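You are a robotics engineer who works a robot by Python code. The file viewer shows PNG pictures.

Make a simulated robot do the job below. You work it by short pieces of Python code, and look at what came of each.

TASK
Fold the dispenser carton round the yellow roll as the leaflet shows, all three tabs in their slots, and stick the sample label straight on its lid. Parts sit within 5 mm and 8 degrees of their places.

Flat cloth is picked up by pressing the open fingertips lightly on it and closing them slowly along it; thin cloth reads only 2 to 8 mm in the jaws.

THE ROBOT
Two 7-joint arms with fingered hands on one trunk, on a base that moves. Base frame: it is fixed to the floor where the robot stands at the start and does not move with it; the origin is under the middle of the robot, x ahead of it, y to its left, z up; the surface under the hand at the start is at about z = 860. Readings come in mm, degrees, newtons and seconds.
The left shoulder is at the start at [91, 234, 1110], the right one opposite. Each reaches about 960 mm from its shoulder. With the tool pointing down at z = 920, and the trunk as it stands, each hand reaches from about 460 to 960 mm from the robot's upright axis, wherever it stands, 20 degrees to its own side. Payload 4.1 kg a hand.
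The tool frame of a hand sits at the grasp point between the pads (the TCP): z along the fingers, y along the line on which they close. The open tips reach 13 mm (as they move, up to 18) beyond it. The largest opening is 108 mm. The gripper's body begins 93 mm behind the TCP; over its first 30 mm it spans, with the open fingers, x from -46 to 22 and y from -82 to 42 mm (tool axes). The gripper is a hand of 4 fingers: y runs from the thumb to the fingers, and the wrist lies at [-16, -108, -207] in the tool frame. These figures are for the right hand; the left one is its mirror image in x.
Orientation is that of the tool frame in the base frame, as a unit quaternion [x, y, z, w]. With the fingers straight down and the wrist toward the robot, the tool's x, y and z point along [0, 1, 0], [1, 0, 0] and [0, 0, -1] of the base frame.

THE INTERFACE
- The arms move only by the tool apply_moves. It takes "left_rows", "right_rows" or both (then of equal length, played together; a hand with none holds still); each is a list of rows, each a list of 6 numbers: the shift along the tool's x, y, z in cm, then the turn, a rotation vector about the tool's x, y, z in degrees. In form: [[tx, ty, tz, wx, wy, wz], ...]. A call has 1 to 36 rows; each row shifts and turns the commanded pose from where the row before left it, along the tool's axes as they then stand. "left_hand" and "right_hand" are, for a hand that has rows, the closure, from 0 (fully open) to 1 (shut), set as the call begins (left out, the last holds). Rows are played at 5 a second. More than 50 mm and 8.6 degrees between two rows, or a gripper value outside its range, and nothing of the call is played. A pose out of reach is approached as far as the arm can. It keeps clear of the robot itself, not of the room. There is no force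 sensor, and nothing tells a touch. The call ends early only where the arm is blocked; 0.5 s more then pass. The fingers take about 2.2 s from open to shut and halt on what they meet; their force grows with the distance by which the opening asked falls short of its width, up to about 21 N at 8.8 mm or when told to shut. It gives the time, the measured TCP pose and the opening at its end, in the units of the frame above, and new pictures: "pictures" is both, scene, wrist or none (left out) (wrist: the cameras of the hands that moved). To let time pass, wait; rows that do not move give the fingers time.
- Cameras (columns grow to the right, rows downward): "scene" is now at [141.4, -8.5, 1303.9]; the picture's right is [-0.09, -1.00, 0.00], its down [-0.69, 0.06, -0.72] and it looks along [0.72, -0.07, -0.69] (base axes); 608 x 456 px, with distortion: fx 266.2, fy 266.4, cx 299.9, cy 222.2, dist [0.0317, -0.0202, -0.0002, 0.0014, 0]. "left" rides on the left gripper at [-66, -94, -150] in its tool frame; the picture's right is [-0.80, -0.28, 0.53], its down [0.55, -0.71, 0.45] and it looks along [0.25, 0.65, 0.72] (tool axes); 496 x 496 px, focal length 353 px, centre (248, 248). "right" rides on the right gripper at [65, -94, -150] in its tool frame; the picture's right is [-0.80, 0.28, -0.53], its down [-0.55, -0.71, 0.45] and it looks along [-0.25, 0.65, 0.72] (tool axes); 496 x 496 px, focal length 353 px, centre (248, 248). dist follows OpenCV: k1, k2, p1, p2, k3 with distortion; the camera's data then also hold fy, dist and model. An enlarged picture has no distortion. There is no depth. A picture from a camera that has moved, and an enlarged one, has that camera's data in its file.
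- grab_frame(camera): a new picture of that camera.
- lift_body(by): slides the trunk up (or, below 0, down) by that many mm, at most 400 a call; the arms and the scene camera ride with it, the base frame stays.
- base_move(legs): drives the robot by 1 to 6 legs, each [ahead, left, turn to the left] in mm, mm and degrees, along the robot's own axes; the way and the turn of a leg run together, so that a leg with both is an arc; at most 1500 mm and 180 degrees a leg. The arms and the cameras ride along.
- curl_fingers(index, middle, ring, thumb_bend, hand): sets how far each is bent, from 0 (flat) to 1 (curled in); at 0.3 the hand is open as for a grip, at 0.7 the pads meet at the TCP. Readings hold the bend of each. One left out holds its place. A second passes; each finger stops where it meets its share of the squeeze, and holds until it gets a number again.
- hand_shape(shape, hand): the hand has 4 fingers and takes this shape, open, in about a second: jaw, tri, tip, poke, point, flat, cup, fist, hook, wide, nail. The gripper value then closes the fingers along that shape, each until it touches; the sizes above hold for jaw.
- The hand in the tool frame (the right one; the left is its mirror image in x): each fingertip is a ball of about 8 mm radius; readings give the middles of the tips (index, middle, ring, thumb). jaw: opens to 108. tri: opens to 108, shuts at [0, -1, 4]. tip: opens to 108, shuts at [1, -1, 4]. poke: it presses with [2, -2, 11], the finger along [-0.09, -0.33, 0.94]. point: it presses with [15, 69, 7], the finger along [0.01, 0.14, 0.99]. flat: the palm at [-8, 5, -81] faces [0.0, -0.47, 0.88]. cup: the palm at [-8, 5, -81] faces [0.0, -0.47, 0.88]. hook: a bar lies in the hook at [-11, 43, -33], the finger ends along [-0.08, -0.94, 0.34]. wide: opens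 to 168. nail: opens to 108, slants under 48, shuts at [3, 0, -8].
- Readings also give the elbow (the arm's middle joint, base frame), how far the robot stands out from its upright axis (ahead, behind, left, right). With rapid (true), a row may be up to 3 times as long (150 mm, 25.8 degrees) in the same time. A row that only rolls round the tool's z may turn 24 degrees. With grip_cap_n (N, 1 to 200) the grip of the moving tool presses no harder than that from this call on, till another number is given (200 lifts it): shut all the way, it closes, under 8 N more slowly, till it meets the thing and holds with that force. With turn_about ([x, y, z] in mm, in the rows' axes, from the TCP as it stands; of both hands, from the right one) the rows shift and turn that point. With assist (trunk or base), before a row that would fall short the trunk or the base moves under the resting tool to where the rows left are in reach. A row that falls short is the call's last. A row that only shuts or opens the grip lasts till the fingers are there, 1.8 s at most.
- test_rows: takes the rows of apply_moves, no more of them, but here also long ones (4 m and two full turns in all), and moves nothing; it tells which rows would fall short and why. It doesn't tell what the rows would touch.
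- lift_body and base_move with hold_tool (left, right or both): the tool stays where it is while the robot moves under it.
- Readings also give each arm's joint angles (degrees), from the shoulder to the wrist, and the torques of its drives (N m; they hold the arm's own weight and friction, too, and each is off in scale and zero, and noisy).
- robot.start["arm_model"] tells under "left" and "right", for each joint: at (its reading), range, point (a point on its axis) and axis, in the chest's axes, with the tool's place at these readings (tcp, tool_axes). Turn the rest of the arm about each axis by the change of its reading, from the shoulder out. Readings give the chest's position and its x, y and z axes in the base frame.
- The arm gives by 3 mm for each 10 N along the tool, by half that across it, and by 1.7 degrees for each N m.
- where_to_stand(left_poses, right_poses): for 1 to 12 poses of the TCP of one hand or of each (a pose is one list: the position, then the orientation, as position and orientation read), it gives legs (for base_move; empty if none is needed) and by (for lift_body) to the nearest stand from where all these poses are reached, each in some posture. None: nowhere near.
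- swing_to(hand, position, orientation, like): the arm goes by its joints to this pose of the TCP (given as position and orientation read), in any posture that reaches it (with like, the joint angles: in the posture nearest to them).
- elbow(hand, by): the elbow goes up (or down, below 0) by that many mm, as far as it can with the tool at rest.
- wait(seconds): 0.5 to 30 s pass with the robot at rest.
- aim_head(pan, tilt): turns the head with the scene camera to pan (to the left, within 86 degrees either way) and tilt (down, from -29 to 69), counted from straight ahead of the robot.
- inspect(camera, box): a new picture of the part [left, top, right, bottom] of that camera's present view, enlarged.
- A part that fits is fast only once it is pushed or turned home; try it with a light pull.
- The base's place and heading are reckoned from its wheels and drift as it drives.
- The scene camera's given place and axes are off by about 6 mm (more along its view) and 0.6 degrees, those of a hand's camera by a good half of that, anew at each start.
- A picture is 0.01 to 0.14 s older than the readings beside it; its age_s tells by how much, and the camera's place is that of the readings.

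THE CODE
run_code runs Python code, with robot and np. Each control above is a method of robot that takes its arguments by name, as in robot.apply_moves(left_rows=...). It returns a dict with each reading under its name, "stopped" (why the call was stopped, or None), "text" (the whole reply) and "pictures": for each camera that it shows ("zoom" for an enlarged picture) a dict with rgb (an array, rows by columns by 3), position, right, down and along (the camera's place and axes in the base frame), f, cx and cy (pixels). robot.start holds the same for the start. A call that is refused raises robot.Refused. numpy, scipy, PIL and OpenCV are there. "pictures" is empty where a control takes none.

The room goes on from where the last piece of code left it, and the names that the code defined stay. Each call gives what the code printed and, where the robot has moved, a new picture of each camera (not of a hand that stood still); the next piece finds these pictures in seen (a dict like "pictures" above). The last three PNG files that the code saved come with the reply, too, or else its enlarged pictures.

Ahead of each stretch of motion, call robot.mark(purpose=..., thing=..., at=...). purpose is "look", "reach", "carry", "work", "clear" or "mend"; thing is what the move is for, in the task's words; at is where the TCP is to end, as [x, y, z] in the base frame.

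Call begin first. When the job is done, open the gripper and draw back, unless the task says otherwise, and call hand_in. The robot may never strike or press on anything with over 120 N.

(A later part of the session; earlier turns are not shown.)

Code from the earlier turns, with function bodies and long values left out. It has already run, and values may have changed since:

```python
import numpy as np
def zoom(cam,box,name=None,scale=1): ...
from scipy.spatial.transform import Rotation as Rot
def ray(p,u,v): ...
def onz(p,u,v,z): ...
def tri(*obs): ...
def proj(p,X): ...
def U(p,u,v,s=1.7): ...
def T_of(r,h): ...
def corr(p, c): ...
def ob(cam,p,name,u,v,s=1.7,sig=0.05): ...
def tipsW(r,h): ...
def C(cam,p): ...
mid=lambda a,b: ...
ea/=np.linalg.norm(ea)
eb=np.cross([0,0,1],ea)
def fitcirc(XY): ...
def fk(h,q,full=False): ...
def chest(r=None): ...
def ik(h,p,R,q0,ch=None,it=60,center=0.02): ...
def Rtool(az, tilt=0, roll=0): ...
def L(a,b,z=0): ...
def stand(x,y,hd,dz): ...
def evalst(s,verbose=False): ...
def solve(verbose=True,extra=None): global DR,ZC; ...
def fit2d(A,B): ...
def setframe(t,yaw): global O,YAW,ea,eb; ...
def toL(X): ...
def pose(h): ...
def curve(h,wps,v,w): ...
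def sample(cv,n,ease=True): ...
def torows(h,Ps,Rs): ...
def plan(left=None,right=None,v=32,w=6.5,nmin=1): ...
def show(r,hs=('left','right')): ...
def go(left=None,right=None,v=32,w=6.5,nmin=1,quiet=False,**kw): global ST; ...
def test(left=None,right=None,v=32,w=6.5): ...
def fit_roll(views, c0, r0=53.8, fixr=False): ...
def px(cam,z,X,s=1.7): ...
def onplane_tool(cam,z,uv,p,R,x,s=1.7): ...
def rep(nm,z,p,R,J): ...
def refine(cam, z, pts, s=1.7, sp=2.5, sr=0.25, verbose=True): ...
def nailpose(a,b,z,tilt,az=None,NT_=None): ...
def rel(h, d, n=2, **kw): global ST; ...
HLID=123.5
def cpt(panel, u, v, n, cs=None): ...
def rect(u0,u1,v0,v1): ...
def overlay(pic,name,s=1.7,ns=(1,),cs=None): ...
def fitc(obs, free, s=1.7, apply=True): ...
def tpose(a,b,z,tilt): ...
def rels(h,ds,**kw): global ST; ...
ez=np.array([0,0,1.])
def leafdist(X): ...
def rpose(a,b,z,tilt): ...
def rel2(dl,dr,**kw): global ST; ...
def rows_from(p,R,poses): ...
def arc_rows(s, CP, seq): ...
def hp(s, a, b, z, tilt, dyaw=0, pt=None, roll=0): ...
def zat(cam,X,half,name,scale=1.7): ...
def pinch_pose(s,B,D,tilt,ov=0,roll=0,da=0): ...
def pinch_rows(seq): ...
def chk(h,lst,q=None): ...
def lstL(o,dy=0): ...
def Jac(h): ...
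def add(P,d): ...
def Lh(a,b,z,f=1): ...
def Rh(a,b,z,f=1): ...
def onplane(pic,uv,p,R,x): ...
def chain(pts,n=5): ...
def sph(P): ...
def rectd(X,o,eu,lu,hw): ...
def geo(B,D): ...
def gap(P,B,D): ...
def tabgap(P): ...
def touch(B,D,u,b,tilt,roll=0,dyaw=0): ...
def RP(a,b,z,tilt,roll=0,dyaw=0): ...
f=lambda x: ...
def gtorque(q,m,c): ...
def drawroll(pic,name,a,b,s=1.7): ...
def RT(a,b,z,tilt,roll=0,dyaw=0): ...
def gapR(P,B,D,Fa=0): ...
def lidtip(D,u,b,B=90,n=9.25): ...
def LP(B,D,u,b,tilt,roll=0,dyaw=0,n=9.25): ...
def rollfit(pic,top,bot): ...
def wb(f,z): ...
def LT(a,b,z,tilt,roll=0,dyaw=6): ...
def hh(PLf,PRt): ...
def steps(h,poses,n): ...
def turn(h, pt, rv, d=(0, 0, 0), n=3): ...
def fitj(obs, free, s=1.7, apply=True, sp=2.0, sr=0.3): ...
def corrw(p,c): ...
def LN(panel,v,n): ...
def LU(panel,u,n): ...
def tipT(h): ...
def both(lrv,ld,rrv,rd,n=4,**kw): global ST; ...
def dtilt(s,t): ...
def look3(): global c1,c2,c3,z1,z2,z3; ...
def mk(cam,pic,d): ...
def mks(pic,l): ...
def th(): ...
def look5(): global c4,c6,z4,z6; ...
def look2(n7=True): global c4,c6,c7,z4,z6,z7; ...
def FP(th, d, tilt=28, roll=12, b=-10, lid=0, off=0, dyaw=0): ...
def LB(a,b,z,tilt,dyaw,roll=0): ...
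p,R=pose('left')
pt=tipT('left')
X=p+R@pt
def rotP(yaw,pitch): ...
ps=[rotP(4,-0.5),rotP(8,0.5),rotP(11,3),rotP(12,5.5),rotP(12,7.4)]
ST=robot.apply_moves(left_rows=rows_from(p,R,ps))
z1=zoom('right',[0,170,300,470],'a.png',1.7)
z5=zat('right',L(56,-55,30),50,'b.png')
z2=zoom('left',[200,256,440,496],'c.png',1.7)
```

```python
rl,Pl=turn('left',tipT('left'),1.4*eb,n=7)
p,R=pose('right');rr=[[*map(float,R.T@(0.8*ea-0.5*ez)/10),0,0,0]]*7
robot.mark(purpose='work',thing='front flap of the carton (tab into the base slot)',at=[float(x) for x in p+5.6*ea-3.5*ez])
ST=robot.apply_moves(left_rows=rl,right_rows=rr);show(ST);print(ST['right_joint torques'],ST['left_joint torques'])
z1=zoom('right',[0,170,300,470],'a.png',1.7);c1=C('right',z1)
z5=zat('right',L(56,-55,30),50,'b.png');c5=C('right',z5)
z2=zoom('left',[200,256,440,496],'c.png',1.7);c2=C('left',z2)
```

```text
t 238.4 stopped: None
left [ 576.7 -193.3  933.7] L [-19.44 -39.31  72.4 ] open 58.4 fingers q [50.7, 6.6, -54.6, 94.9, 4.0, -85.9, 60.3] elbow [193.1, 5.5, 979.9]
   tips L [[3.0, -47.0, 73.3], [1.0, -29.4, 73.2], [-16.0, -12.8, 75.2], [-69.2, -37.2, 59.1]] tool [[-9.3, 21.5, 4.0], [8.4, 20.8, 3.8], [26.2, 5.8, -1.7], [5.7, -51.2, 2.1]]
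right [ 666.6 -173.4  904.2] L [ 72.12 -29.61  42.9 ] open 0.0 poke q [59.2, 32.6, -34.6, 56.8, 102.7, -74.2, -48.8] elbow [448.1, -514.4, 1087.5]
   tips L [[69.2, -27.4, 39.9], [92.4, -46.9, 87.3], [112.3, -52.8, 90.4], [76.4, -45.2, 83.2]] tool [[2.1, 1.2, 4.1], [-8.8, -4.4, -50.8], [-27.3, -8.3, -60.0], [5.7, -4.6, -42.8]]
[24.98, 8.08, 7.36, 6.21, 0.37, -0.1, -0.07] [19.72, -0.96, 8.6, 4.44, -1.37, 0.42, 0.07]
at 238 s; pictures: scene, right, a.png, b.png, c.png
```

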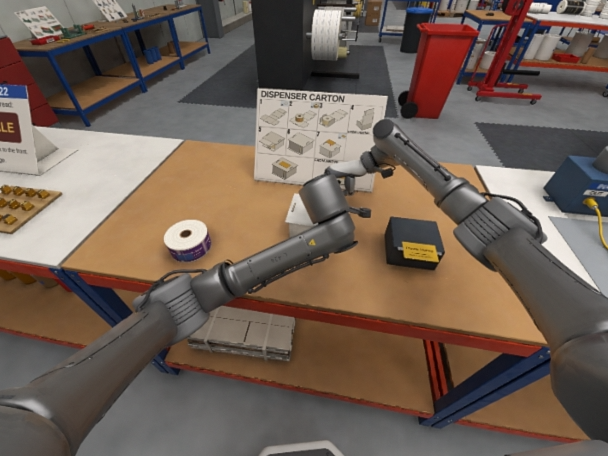

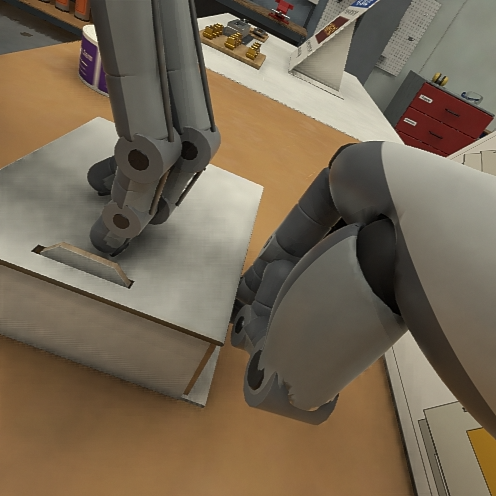

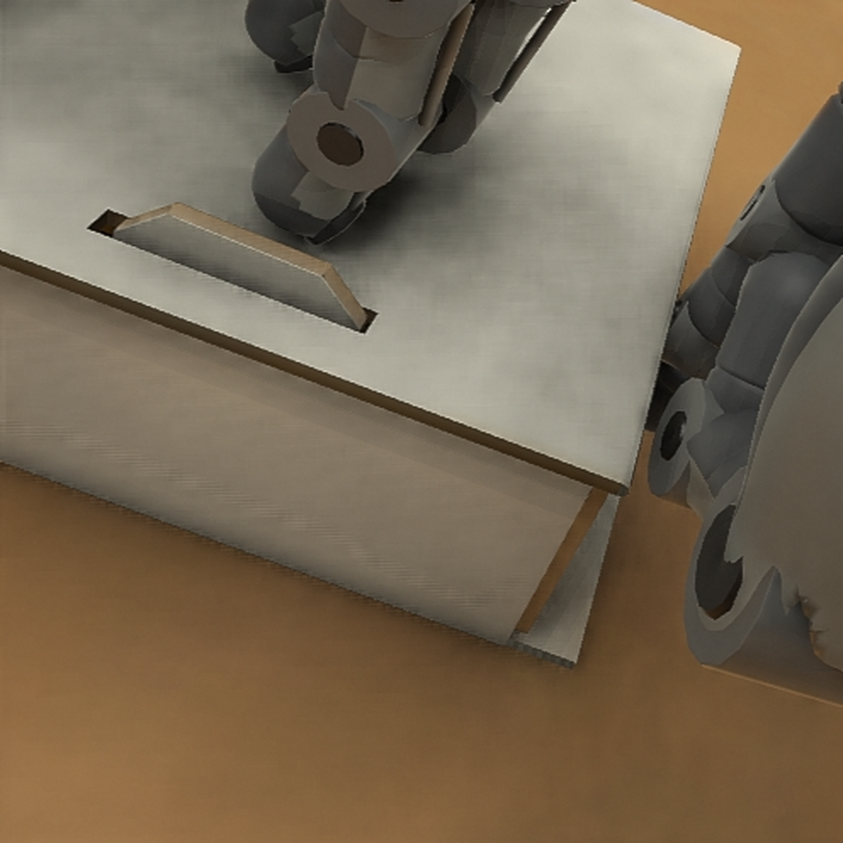

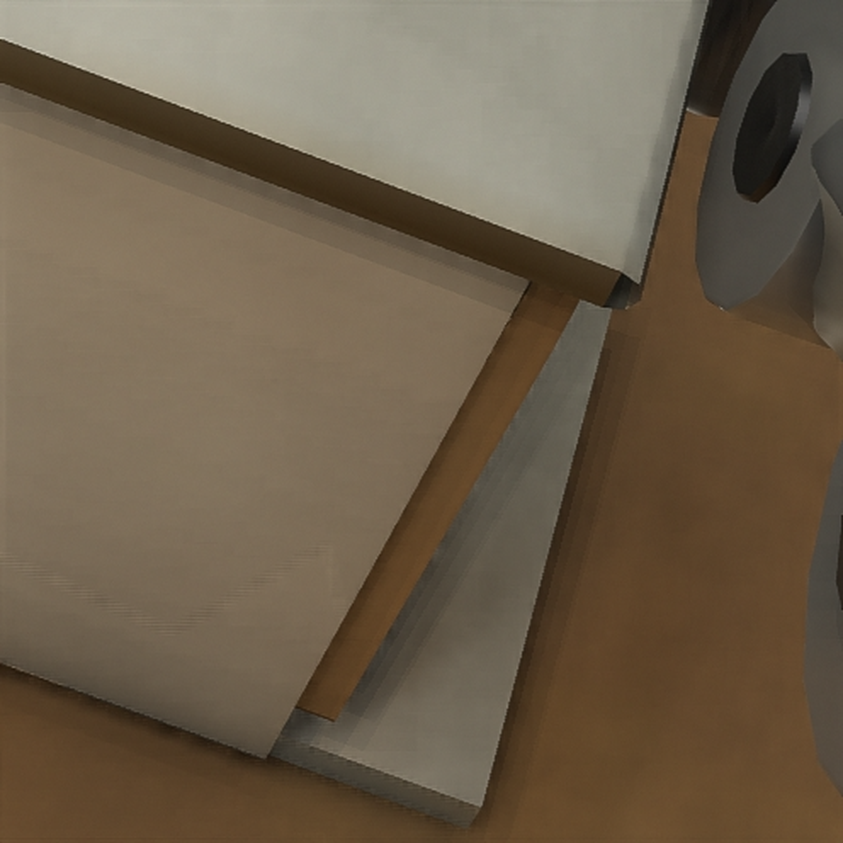

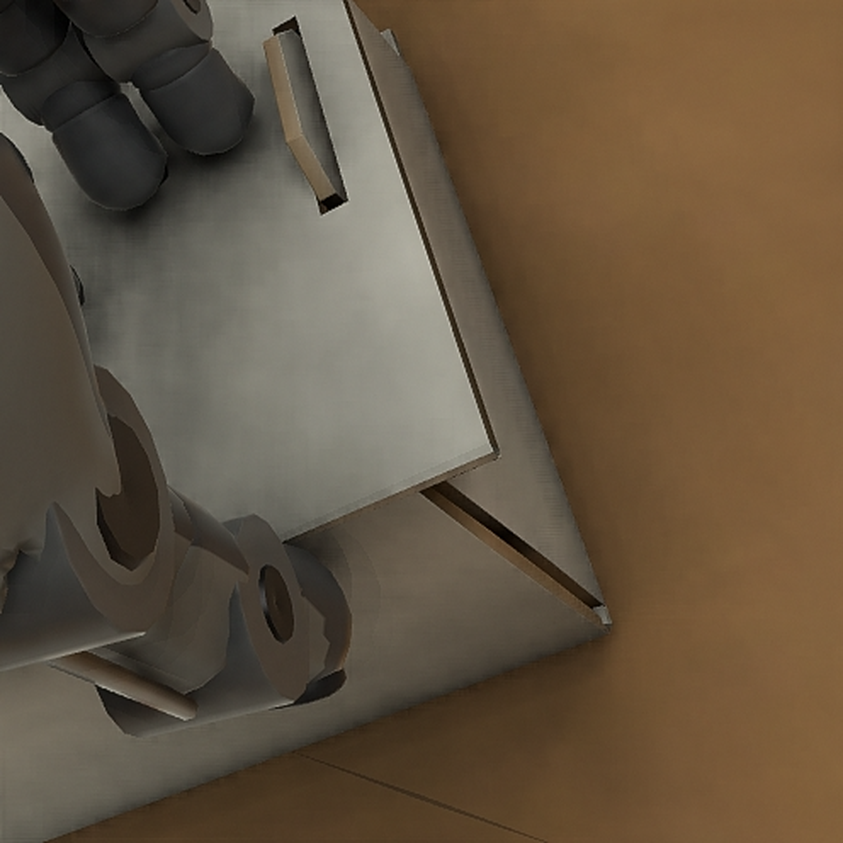

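```python
rel2(None,[1.0*ea-0.3*ez]*5);show(ST,['left']);print(ST['right_joint torques'],ST['left_joint torques'])
z1=zoom('right',[0,170,300,470],'a.png',1.7);c1=C('right',z1)
z5=zat('right',L(56,-55,30),50,'b.png');c5=C('right',z5)
z2=zoom('left',[200,256,440,496],'c.png',1.7);c2=C('left',z2)
```

```text
t 239.9 stopped: None
right [ 671.1 -173.2  902.8] L [ 76.61 -29.92  41.5 ] open 0.0 poke q [60.1, 31.8, -34.4, 54.0, 102.8, -74.8, -50.4] elbow [451.9, -503.9, 1091.0]
   tips L [[73.8, -28.6, 39.4], [96.9, -47.2, 85.9], [116.8, -53.1, 89.0], [80.9, -45.5, 81.8]] tool [[2.2, 0.6, 3.0], [-8.8, -4.4, -50.8], [-27.3, -8.3, -60.0], [5.7, -4.6, -42.8]]
t 239.9 stopped: None
left [ 577.5 -193.3  934.6] L [-18.65 -39.4   73.3 ] open 56.3 fingers q [50.8, 6.6, -54.7, 94.8, 3.7, -85.9, 60.3] elbow [194.4, 6.7, 982.2]
   tips L [[3.4, -45.7, 73.5], [2.3, -26.9, 74.0], [-15.3, -12.9, 76.2], [-65.9, -37.0, 60.4]] tool [[-7.9, 21.0, 4.6], [10.9, 21.4, 4.2], [26.2, 5.8, -1.7], [5.9, -48.6, 2.0]]
[26.3, 9.22, 8.08, 6.55, 0.32, 0.33, -0.04] [17.68, -2.49, 7.57, 4.46, -0.66, 0.24, 0.16]
at 240 s; pictures: scene, right, a.png, b.png, c.png
```

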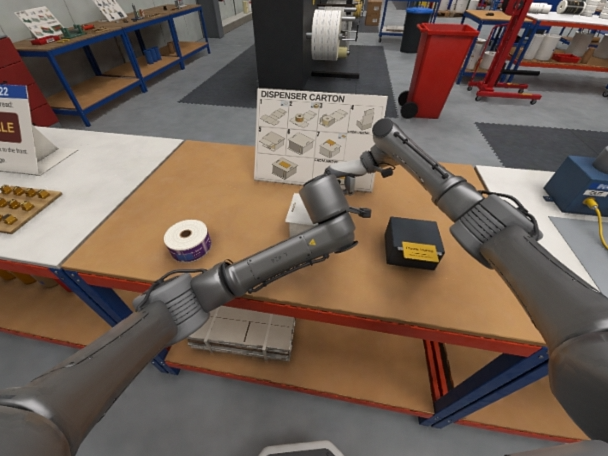

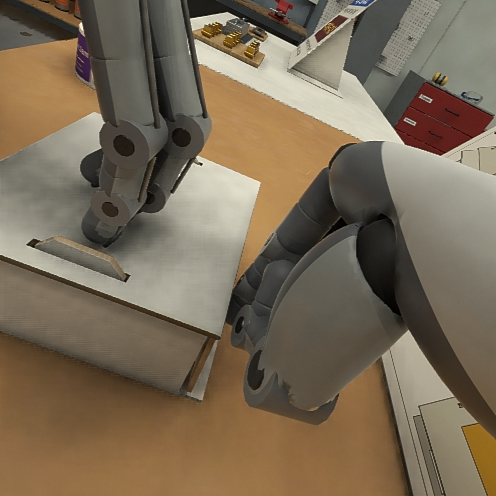

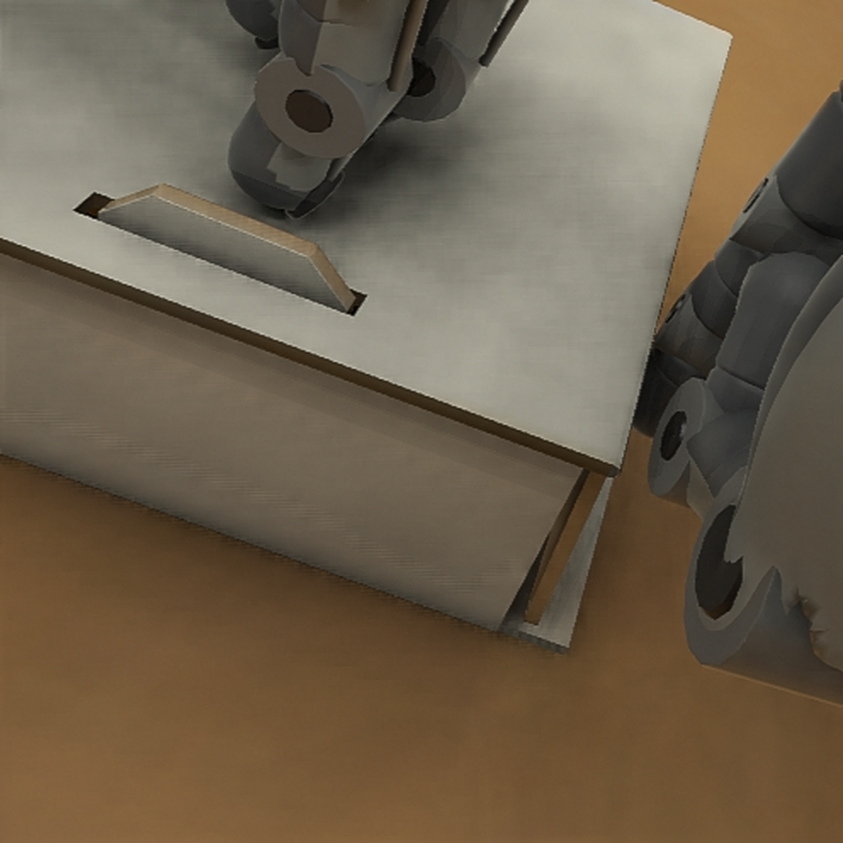

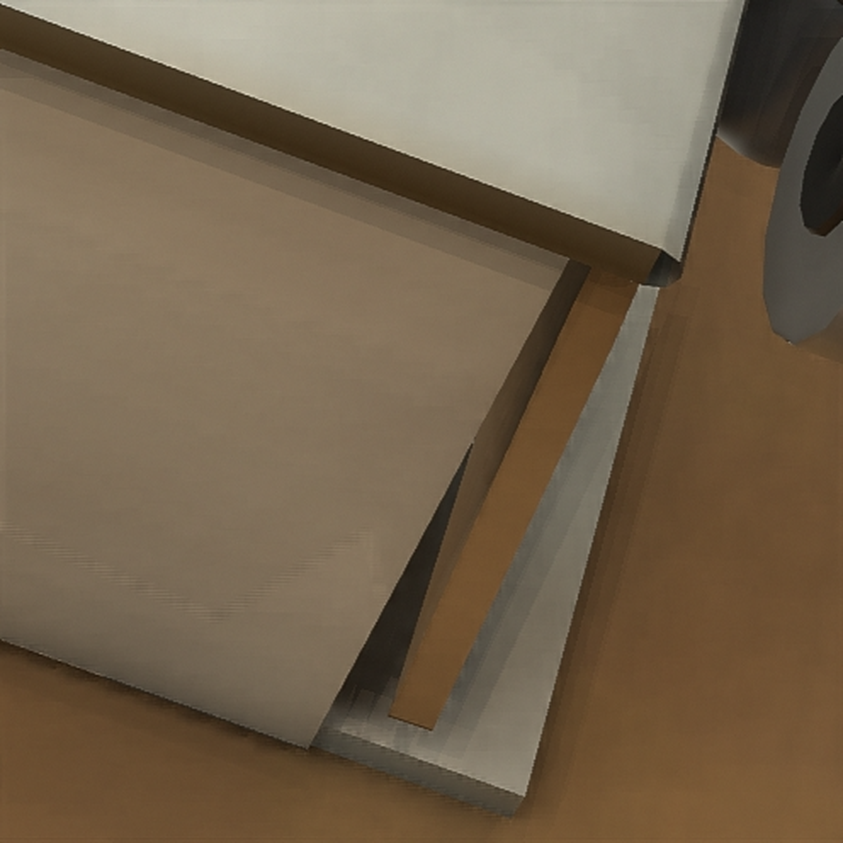

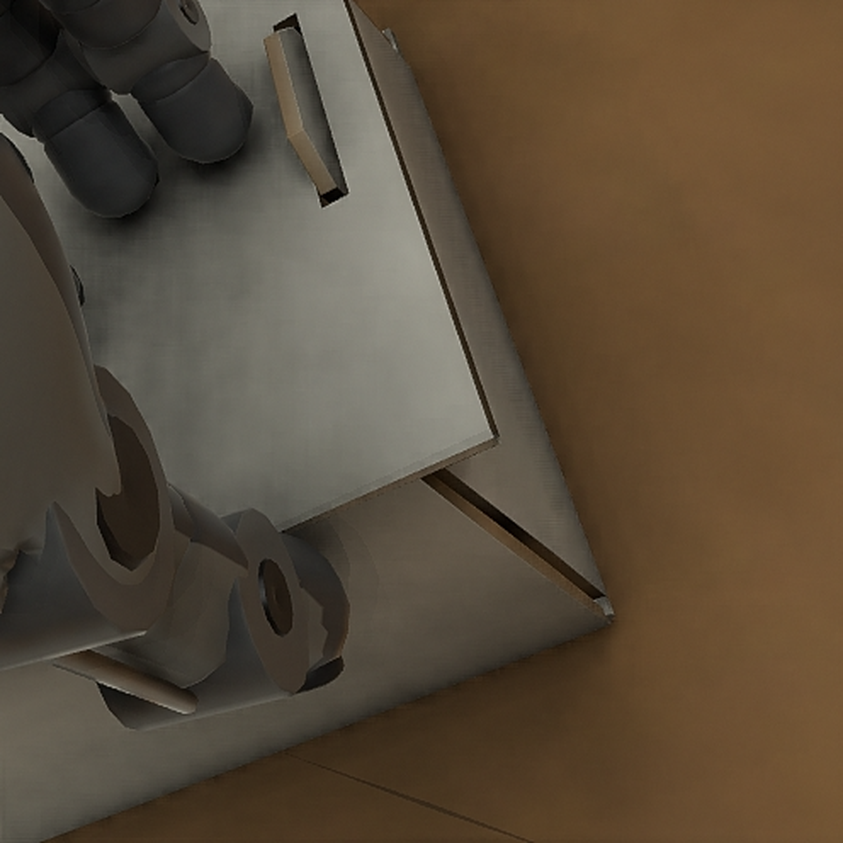

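```python
obs=[('right',c5,('D',HLID,-71.9,-1),(662,248)),('right',c5,('D',HLID,-71.9,1),(647,284)),('right',c1,('D',HLID,71.9,-1),(730,36)),('right',c5,('F',59,-60.7,-1),(434,730)),('right',c5,('F',59,-60.7,1),(389,714)),('right',c5,('base',71.5,-61,1),(525,797)),('right',c5,('base',71.5,-61,-1),(513,815)),
     ('right',c5,('R',0,58.3,-1),(310,749)),('right',c5,LN('R',58.3,-1),(570,258)),
     ('right',c1,('D',81.6,-63.3,-1),(353,317)),('right',c1,('D',81.6,-58.7,-1),(367,295)),('right',c1,('D',41.8,-63.3,-1),(73,209)),('right',c1,('R',70.7,11,-1),(307,258)),('right',c1,('R',70.7,11,1),(316,245)),
     ('left',c2,('D',0,-71.9,-1),(493,432)),('left',c2,LN('D',-71.9,-1),(345,3)),('left',c2,('B',0,-61,-1),(606,622)),('left',c2,('D',41.8,-58.7,-1),(323,208)),('left',c2,('D',41.8,-63.3,-1),(348,194))]
cc=fitj(obs,['x','y','yaw','B','D','F','R'])
print(np.round(toL(tipsW(ST,'right'))[0],1),np.round(toL(tipsW(ST,'left')),1))
print('tab tip mid',np.round(toL(cpt('F',62,0,0)),1),'hinge',np.round(toL(cpt('F',0,0,0)),1))
overlay(corrw(c5,cc['right']),'b.png',ns=(1,-1))
z6=zat('right',L(12,-61,66),30,'a.png');c6=C('right',z6)
z7=zat('right',L(66,-30,36),30,'c.png');c7=C('right',z7)
```

```text
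{'x': (596.16, 2.01), 'y': (-149.67, 1.55), 'yaw': (6.88, 0.24), 'B': (88.37, 0.13), 'D': (90.68, 0.18), 'F': (88.57, 0.25), 'R': (89.72, 0.22)}
res [0.5 0.3 0.6 0.4 0.4 0.2 0.1 0.  0.1 0.3 0.4 0.4 0.2 0.2 0.2 0.1 0.1 0.1 0.2]
{'left': array([-2.78,  1.1 , -0.38, -0.27, -0.04,  0.03]), 'right': array([ 2.78, -1.1 , -1.24,  0.31,  0.17,  0.02])}
[ 68.8 -31.   39.4] [[ -1.8 -47.6  73.5]
 [ -2.7 -28.8  74. ]
 [-20.2 -14.6  76.2]
 [-70.9 -38.3  60.4]]
tab tip mid [63.3 -0.   2.6] hinge [60.7 -0.  64.6]
at 240 s; pictures: b.png, a.png, c.png
```

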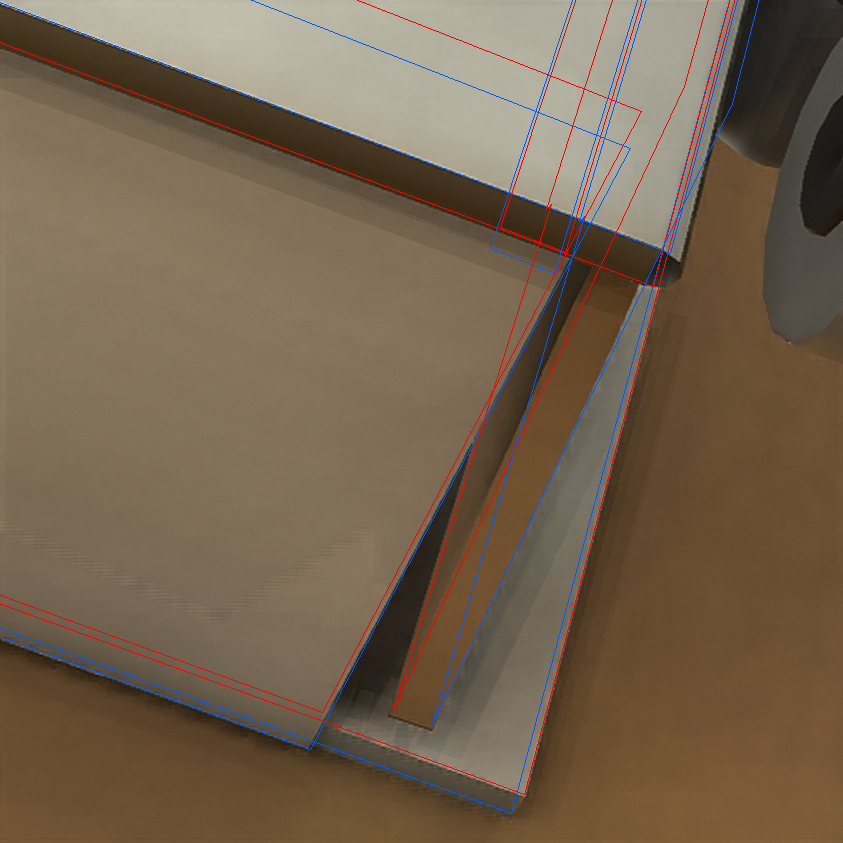

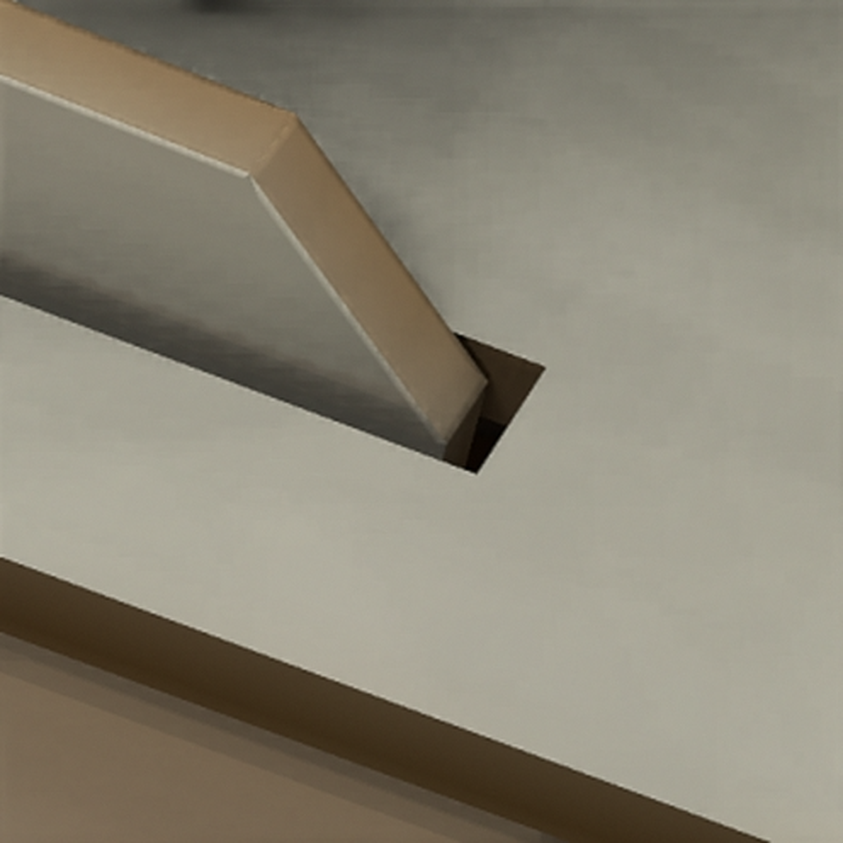

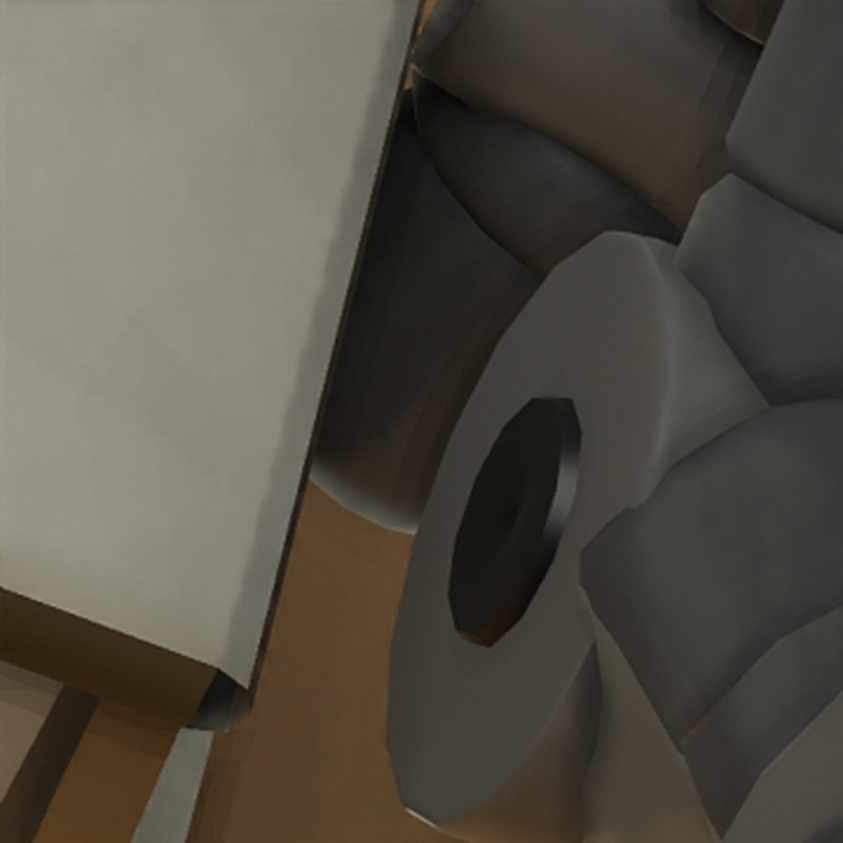

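```python
rl,Pl=turn('left',tipT('left'),2.6*eb,n=3)
p,R=pose('right');rr=[[0,0,0,0,0,0]]*2+[[*map(float,R.T@(-0.5*ea-0.4*ez)/10),0,0,0]]*4
robot.mark(purpose='work',thing='lid of the carton (press the front tab home)',at=[float(x) for x in Pl[0]])
ST=robot.apply_moves(left_rows=list(rl)+[[0,0,0,0,0,0]]*3,right_rows=rr);show(ST);print(ST['right_joint torques'],ST['left_joint torques'])
z1=zoom('right',[0,170,300,470],'a.png',1.7);c1=C('right',z1)
z5=zat('right',L(56,-55,30),50,'b.png');c5=C('right',z5)
z6=zat('right',L(12,-61,66),30,'c.png');c6=C('right',z6)
```

```text
t 241.6 stopped: None
left [ 579.2 -194.2  936.5] L [-22.17 -42.17  75.2 ] open 56.1 fingers q [52.1, 6.5, -54.2, 93.8, 7.1, -86.8, 59.7] elbow [197.9, 9.5, 987.7]
   tips L [[-0.0, -47.9, 74.1], [-0.2, -29.4, 74.0], [-18.3, -15.7, 77.9], [-71.0, -39.0, 64.1]] tool [[-7.0, 21.2, 5.1], [11.5, 22.1, 5.3], [26.2, 5.8, -1.7], [6.0, -49.8, 2.1]]
right [ 670.7 -174.5  901.7] L [ 71.03 -33.57  40.4 ] open 0.0 poke q [59.8, 31.8, -34.4, 54.3, 102.6, -74.6, -50.4] elbow [451.6, -507.8, 1087.8]
   tips L [[68.3, -30.1, 37.6], [91.1, -51.0, 84.8], [110.9, -57.1, 88.0], [75.1, -49.2, 80.7]] tool [[2.0, 2.5, 4.2], [-8.8, -4.4, -50.8], [-27.3, -8.3, -60.0], [5.7, -4.6, -42.8]]
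[24.72, 6.74, 7.07, 6.72, 0.79, 0.01, -0.03] [14.29, 0.51, 6.64, 2.21, -0.12, -0.62, 0.02]
at 242 s; pictures: scene, a.png, b.png, c.png
```

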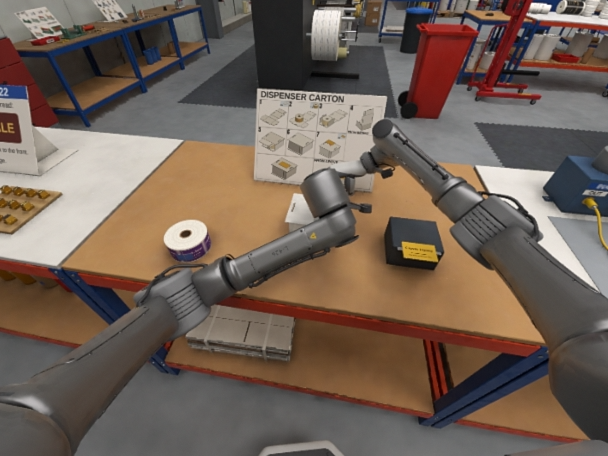

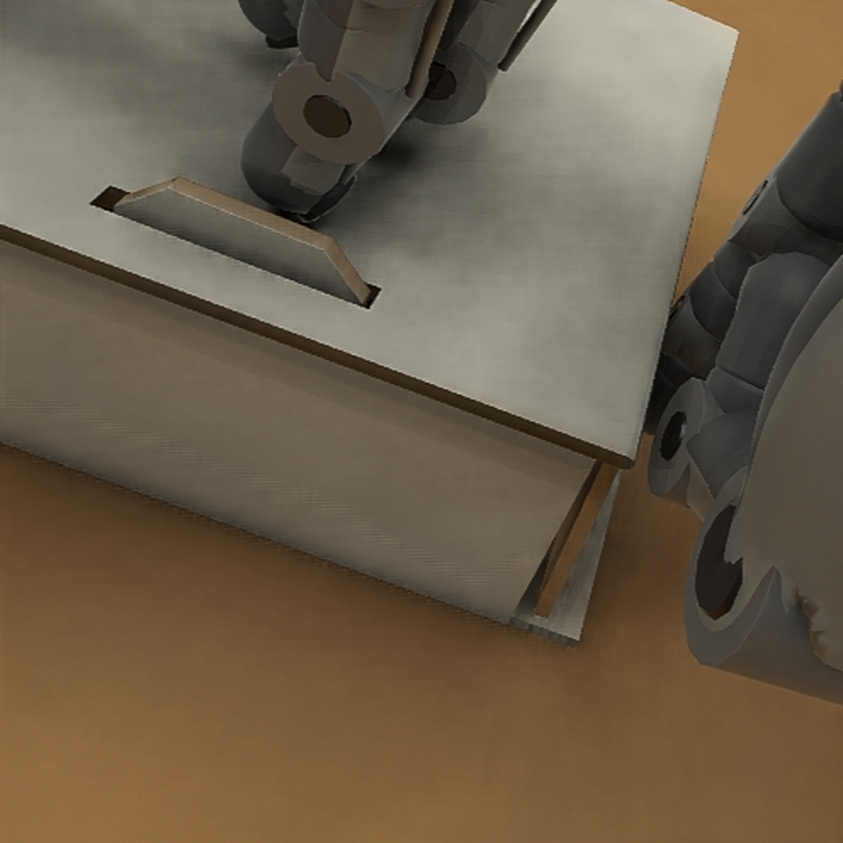

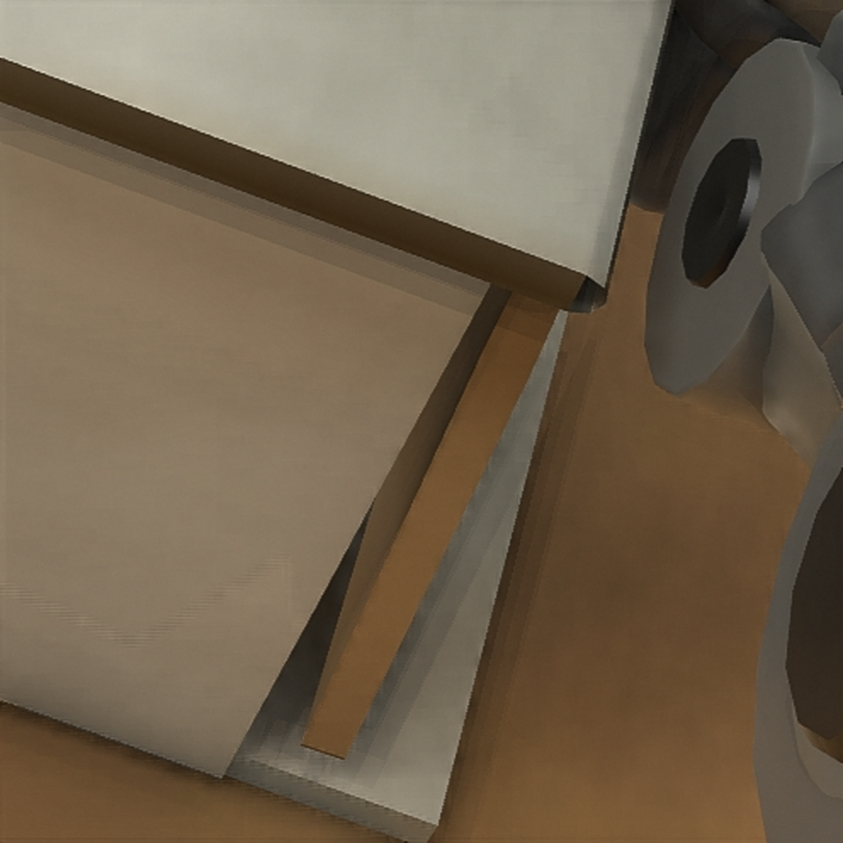

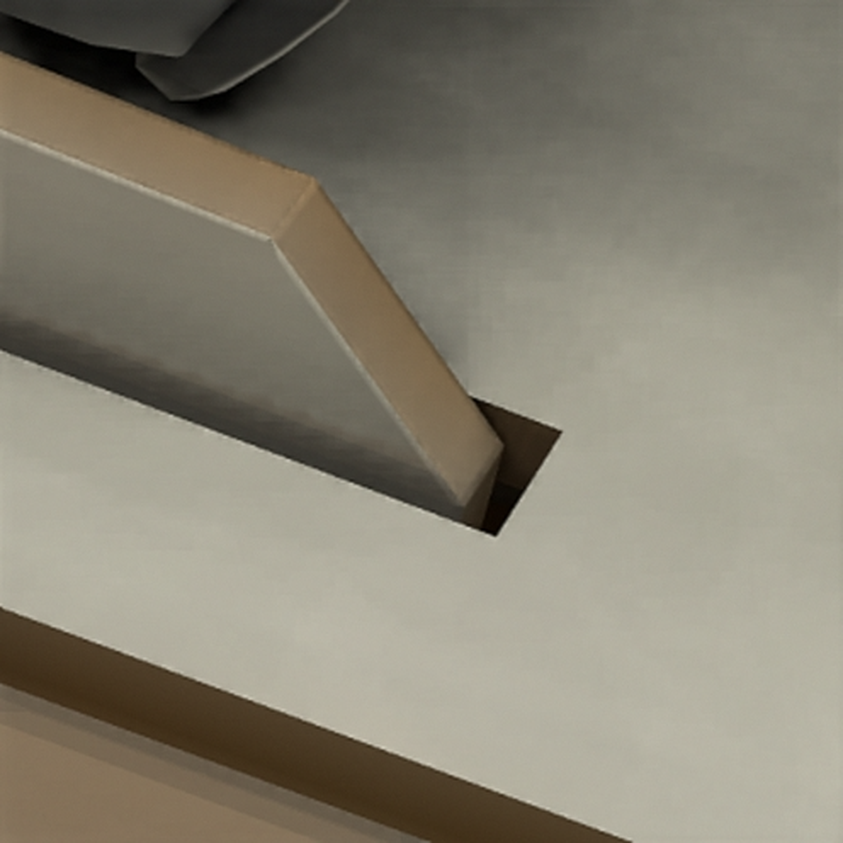

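```python
rel2(None,[-0.5*ea-0.3*ez]*5);show(ST,['left']);print(ST['right_joint torques'],ST['left_joint torques'])
z1=zoom('right',[0,170,300,470],'a.png',1.7);c1=C('right',z1)
z5=zat('right',L(56,-55,26),50,'b.png');c5=C('right',z5)
z6=zat('right',L(12,-61,66),30,'c.png');c6=C('right',z6)
```

```text
t 243.1 stopped: None
right [ 668.6 -173.8  900.7] L [ 69.03 -32.63  39.4 ] open 0.0 poke q [59.4, 32.1, -34.5, 55.4, 102.5, -74.2, -49.8] elbow [449.8, -510.0, 1088.2]
   tips L [[66.3, -29.1, 36.6], [89.1, -50.1, 83.8], [108.9, -56.1, 87.0], [73.1, -48.2, 79.7]] tool [[2.0, 2.5, 4.2], [-8.8, -4.4, -50.8], [-27.3, -8.3, -60.0], [5.7, -4.6, -42.8]]
t 243.1 stopped: None
left [ 580.3 -193.7  935.6] L [-21.02 -41.81  74.3 ] open 57.2 fingers q [52.1, 6.5, -54.2, 94.0, 7.0, -87.0, 59.8] elbow [201.4, 5.2, 988.4]
   tips L [[2.2, -48.4, 73.2], [2.4, -27.8, 74.1], [-17.3, -15.3, 77.0], [-69.9, -38.8, 63.1]] tool [[-8.0, 22.2, 5.2], [12.5, 23.8, 4.6], [26.2, 5.8, -1.7], [6.0, -49.8, 2.1]]
[23.17, 6.35, 6.59, 7.56, 1.24, -0.9, 0.13] [14.89, -1.12, 5.63, 2.59, 0.07, -0.28, -0.15]
at 243 s; pictures: scene, a.png, b.png, c.png
```

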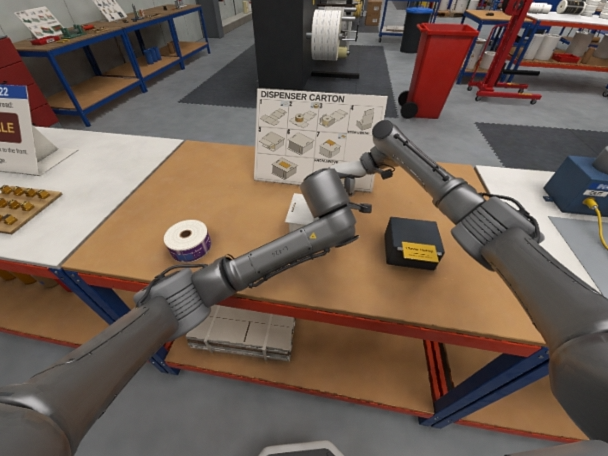

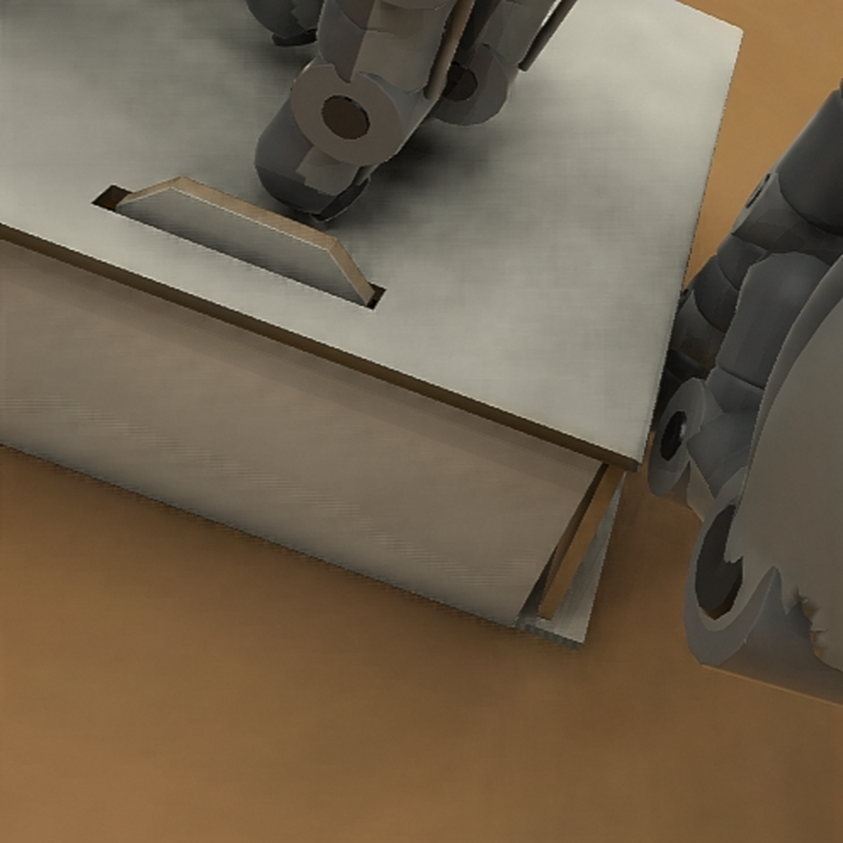

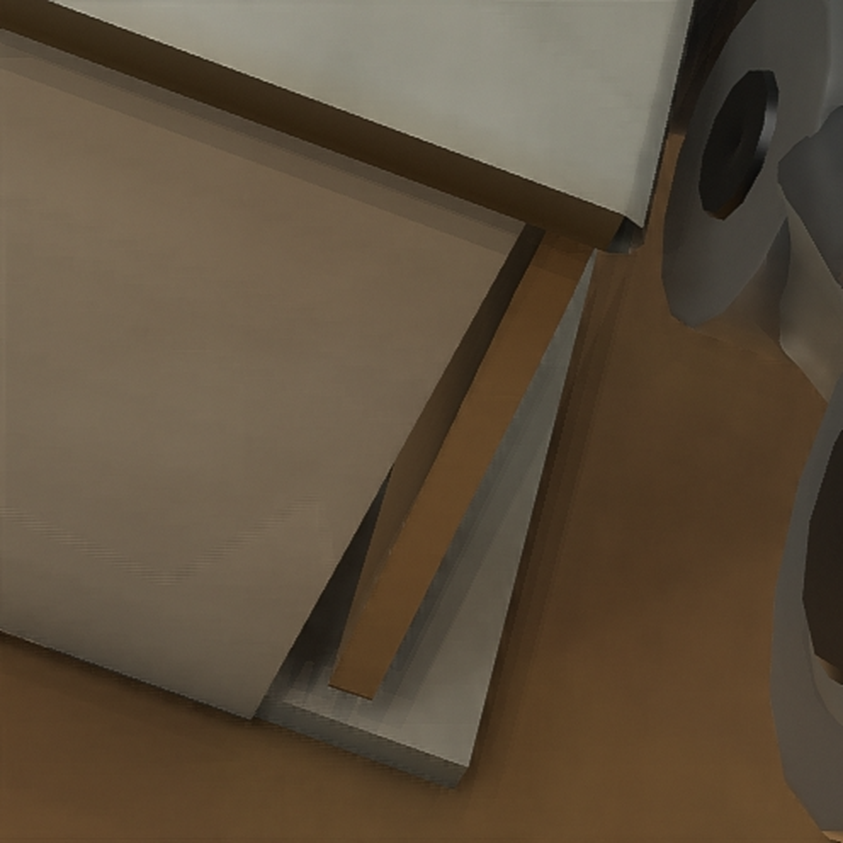

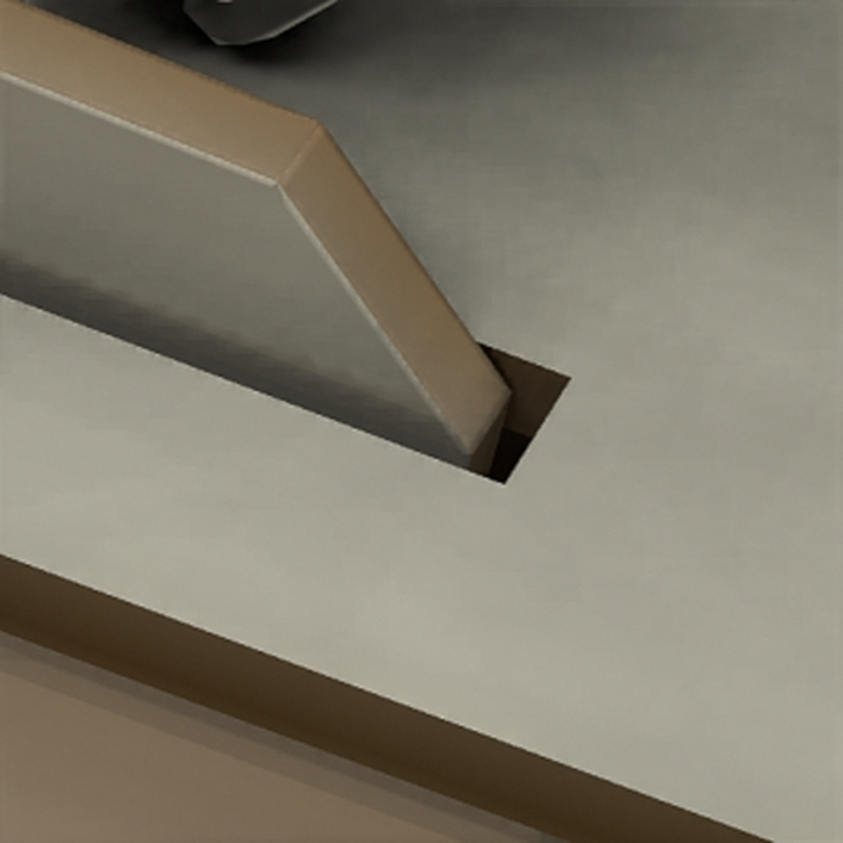

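```python
rel2(None,[-0.4*ea+0.3*ez]*5);show(ST,['left']);print(ST['right_joint torques'],ST['left_joint torques'])
z1=zoom('right',[0,170,300,470],'a.png',1.7);c1=C('right',z1)
z5=zat('right',L(56,-55,26),50,'b.png');c5=C('right',z5)
z6=zat('right',L(12,-61,66),30,'c.png');c6=C('right',z6)
```

```text
t 244.6 stopped: None
right [ 666.1 -172.7  901.4] L [ 66.68 -31.23  40.1 ] open 0.0 poke q [58.8, 32.5, -34.5, 56.9, 102.4, -73.9, -49.0] elbow [449.2, -512.2, 1085.4]
   tips L [[63.4, -32.1, 37.8], [86.7, -48.7, 84.5], [106.6, -54.8, 87.7], [70.8, -46.8, 80.4]] tool [[2.6, -1.6, 2.7], [-8.8, -4.4, -50.8], [-27.3, -8.3, -60.0], [5.7, -4.6, -42.8]]
t 244.6 stopped: None
left [ 576.8 -194.4  934.9] L [-24.58 -42.09  73.6 ] open 57.1 fingers q [52.1, 6.4, -54.1, 94.0, 7.2, -87.3, 59.8] elbow [203.1, 7.9, 992.7]
   tips L [[-3.9, -50.1, 73.4], [4.1, -29.2, 74.3], [-20.8, -15.6, 76.2], [-73.5, -39.2, 62.8]] tool [[-9.3, 19.8, 3.7], [11.0, 29.1, 4.4], [26.2, 5.8, -1.7], [6.0, -49.8, 2.1]]
[24.0, 8.01, 7.77, 7.77, 1.31, -1.64, 0.26] [15.12, 0.19, 7.18, 2.04, -0.6, 0.06, -0.02]
at 245 s; pictures: scene, a.png, b.png, c.png
```

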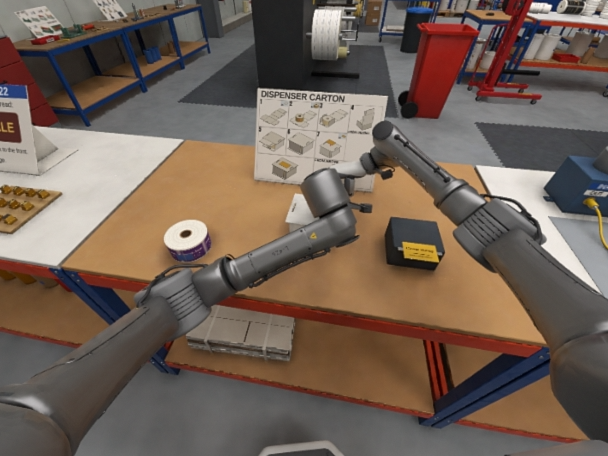

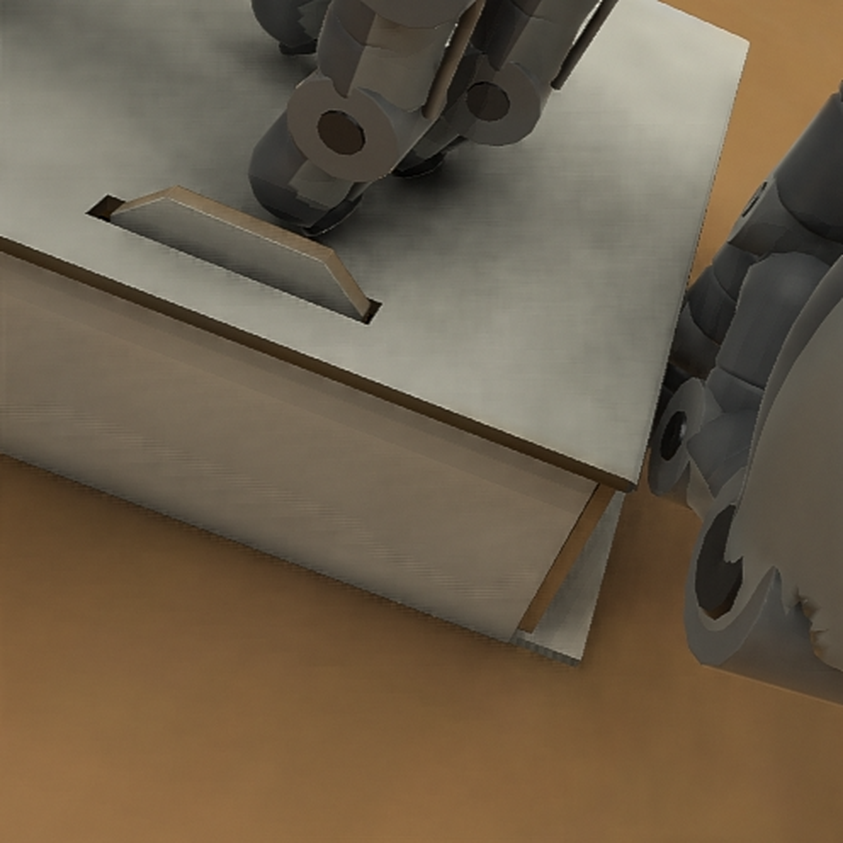

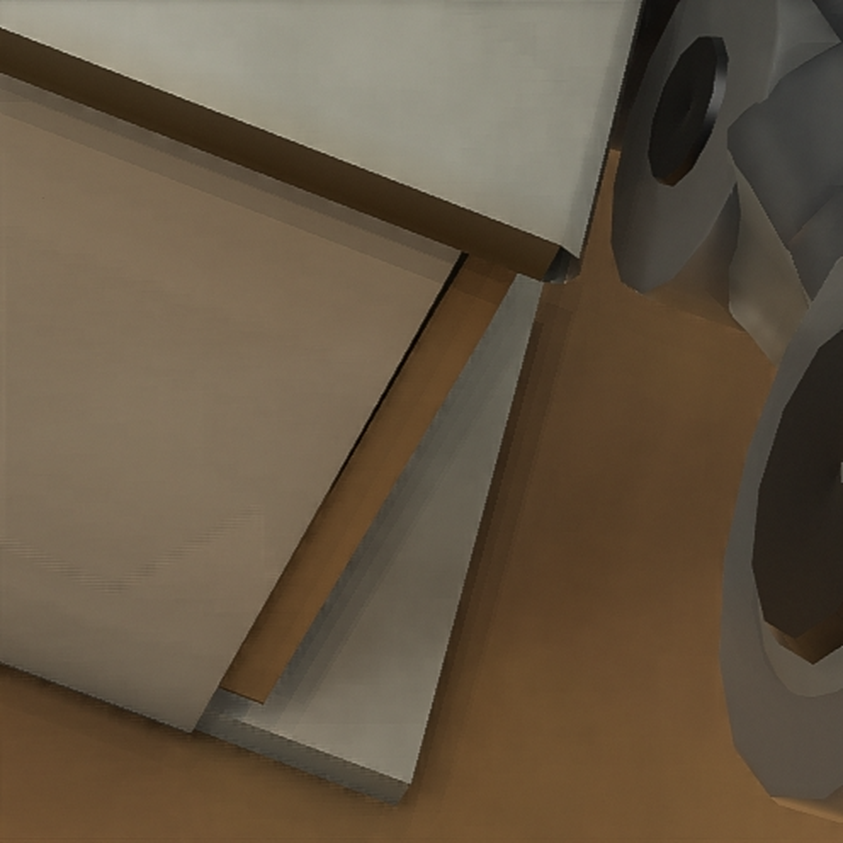

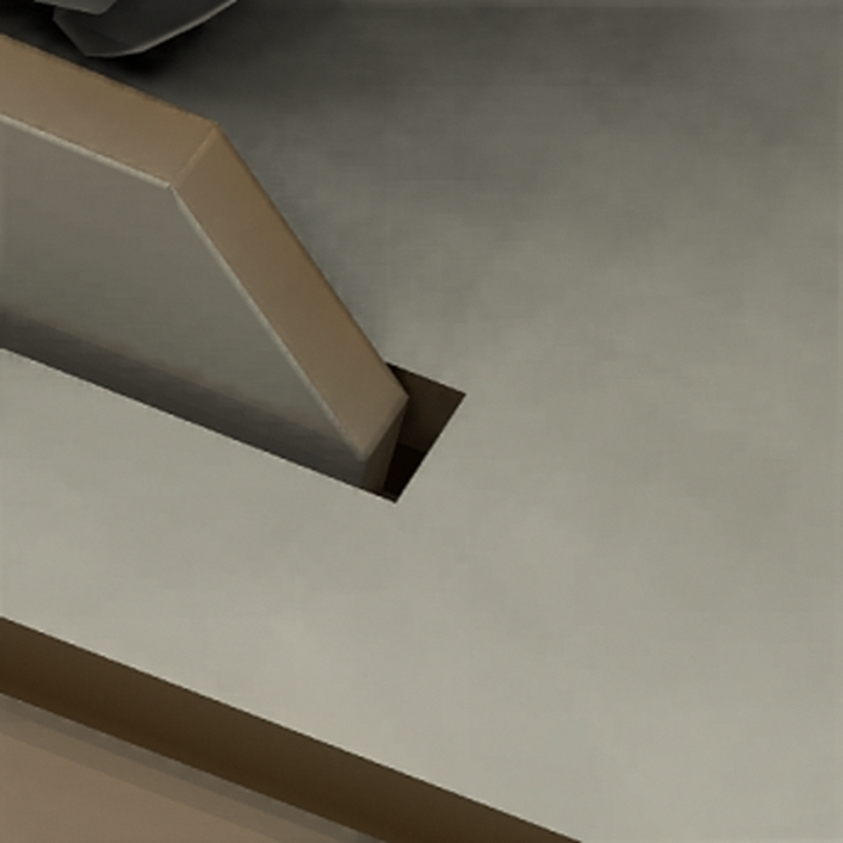

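```python
rel2([-0.4*ez]*3+[0*ez]*2,[-1.2*ez+0.3*ea]*2+[-1.2*ez+0.7*ea]*3);print(ST['right_joint torques'],ST['left_joint torques'])
z1=zoom('right',[0,170,300,470],'a.png',1.7);c1=C('right',z1)
z5=zat('right',L(56,-55,26),50,'b.png');c5=C('right',z5)
z6=zat('right',L(12,-61,66),30,'c.png');c6=C('right',z6)
```

```text
t 246.1 stopped: None
left [ 577.5 -195.3  935.3] L [-23.99 -43.06  74.  ] open 57.3 fingers q [52.1, 6.4, -54.1, 93.8, 7.5, -87.1, 59.6] elbow [203.1, 7.9, 992.7]
   tips L [[-1.9, -51.4, 73.0], [-0.8, -31.9, 72.6], [-20.1, -16.6, 76.6], [-73.0, -39.9, 63.5]] tool [[-9.6, 21.1, 4.7], [9.8, 23.2, 5.4], [26.2, 5.8, -1.7], [6.0, -49.8, 2.1]]
right [ 667.3 -173.   894.5] L [ 67.84 -31.68  33.2 ] open 0.0 poke q [59.3, 31.6, -34.4, 54.4, 102.4, -74.4, -50.6] elbow [447.3, -508.7, 1085.4]
   tips L [[62.3, -40.2, 31.9], [87.9, -49.1, 77.6], [107.8, -55.1, 80.8], [71.9, -47.5, 74.0]] tool [[5.1, -8.9, 0.3], [-8.8, -4.4, -50.8], [-27.3, -8.3, -60.0], [5.9, -4.7, -43.3]]
[25.19, 8.34, 7.49, 6.71, 0.52, 0.07, -0.07] [15.78, 0.54, 6.96, 2.3, -0.68, -0.07, -0.02]
at 246 s; pictures: scene, right, a.png, b.png, c.png
```

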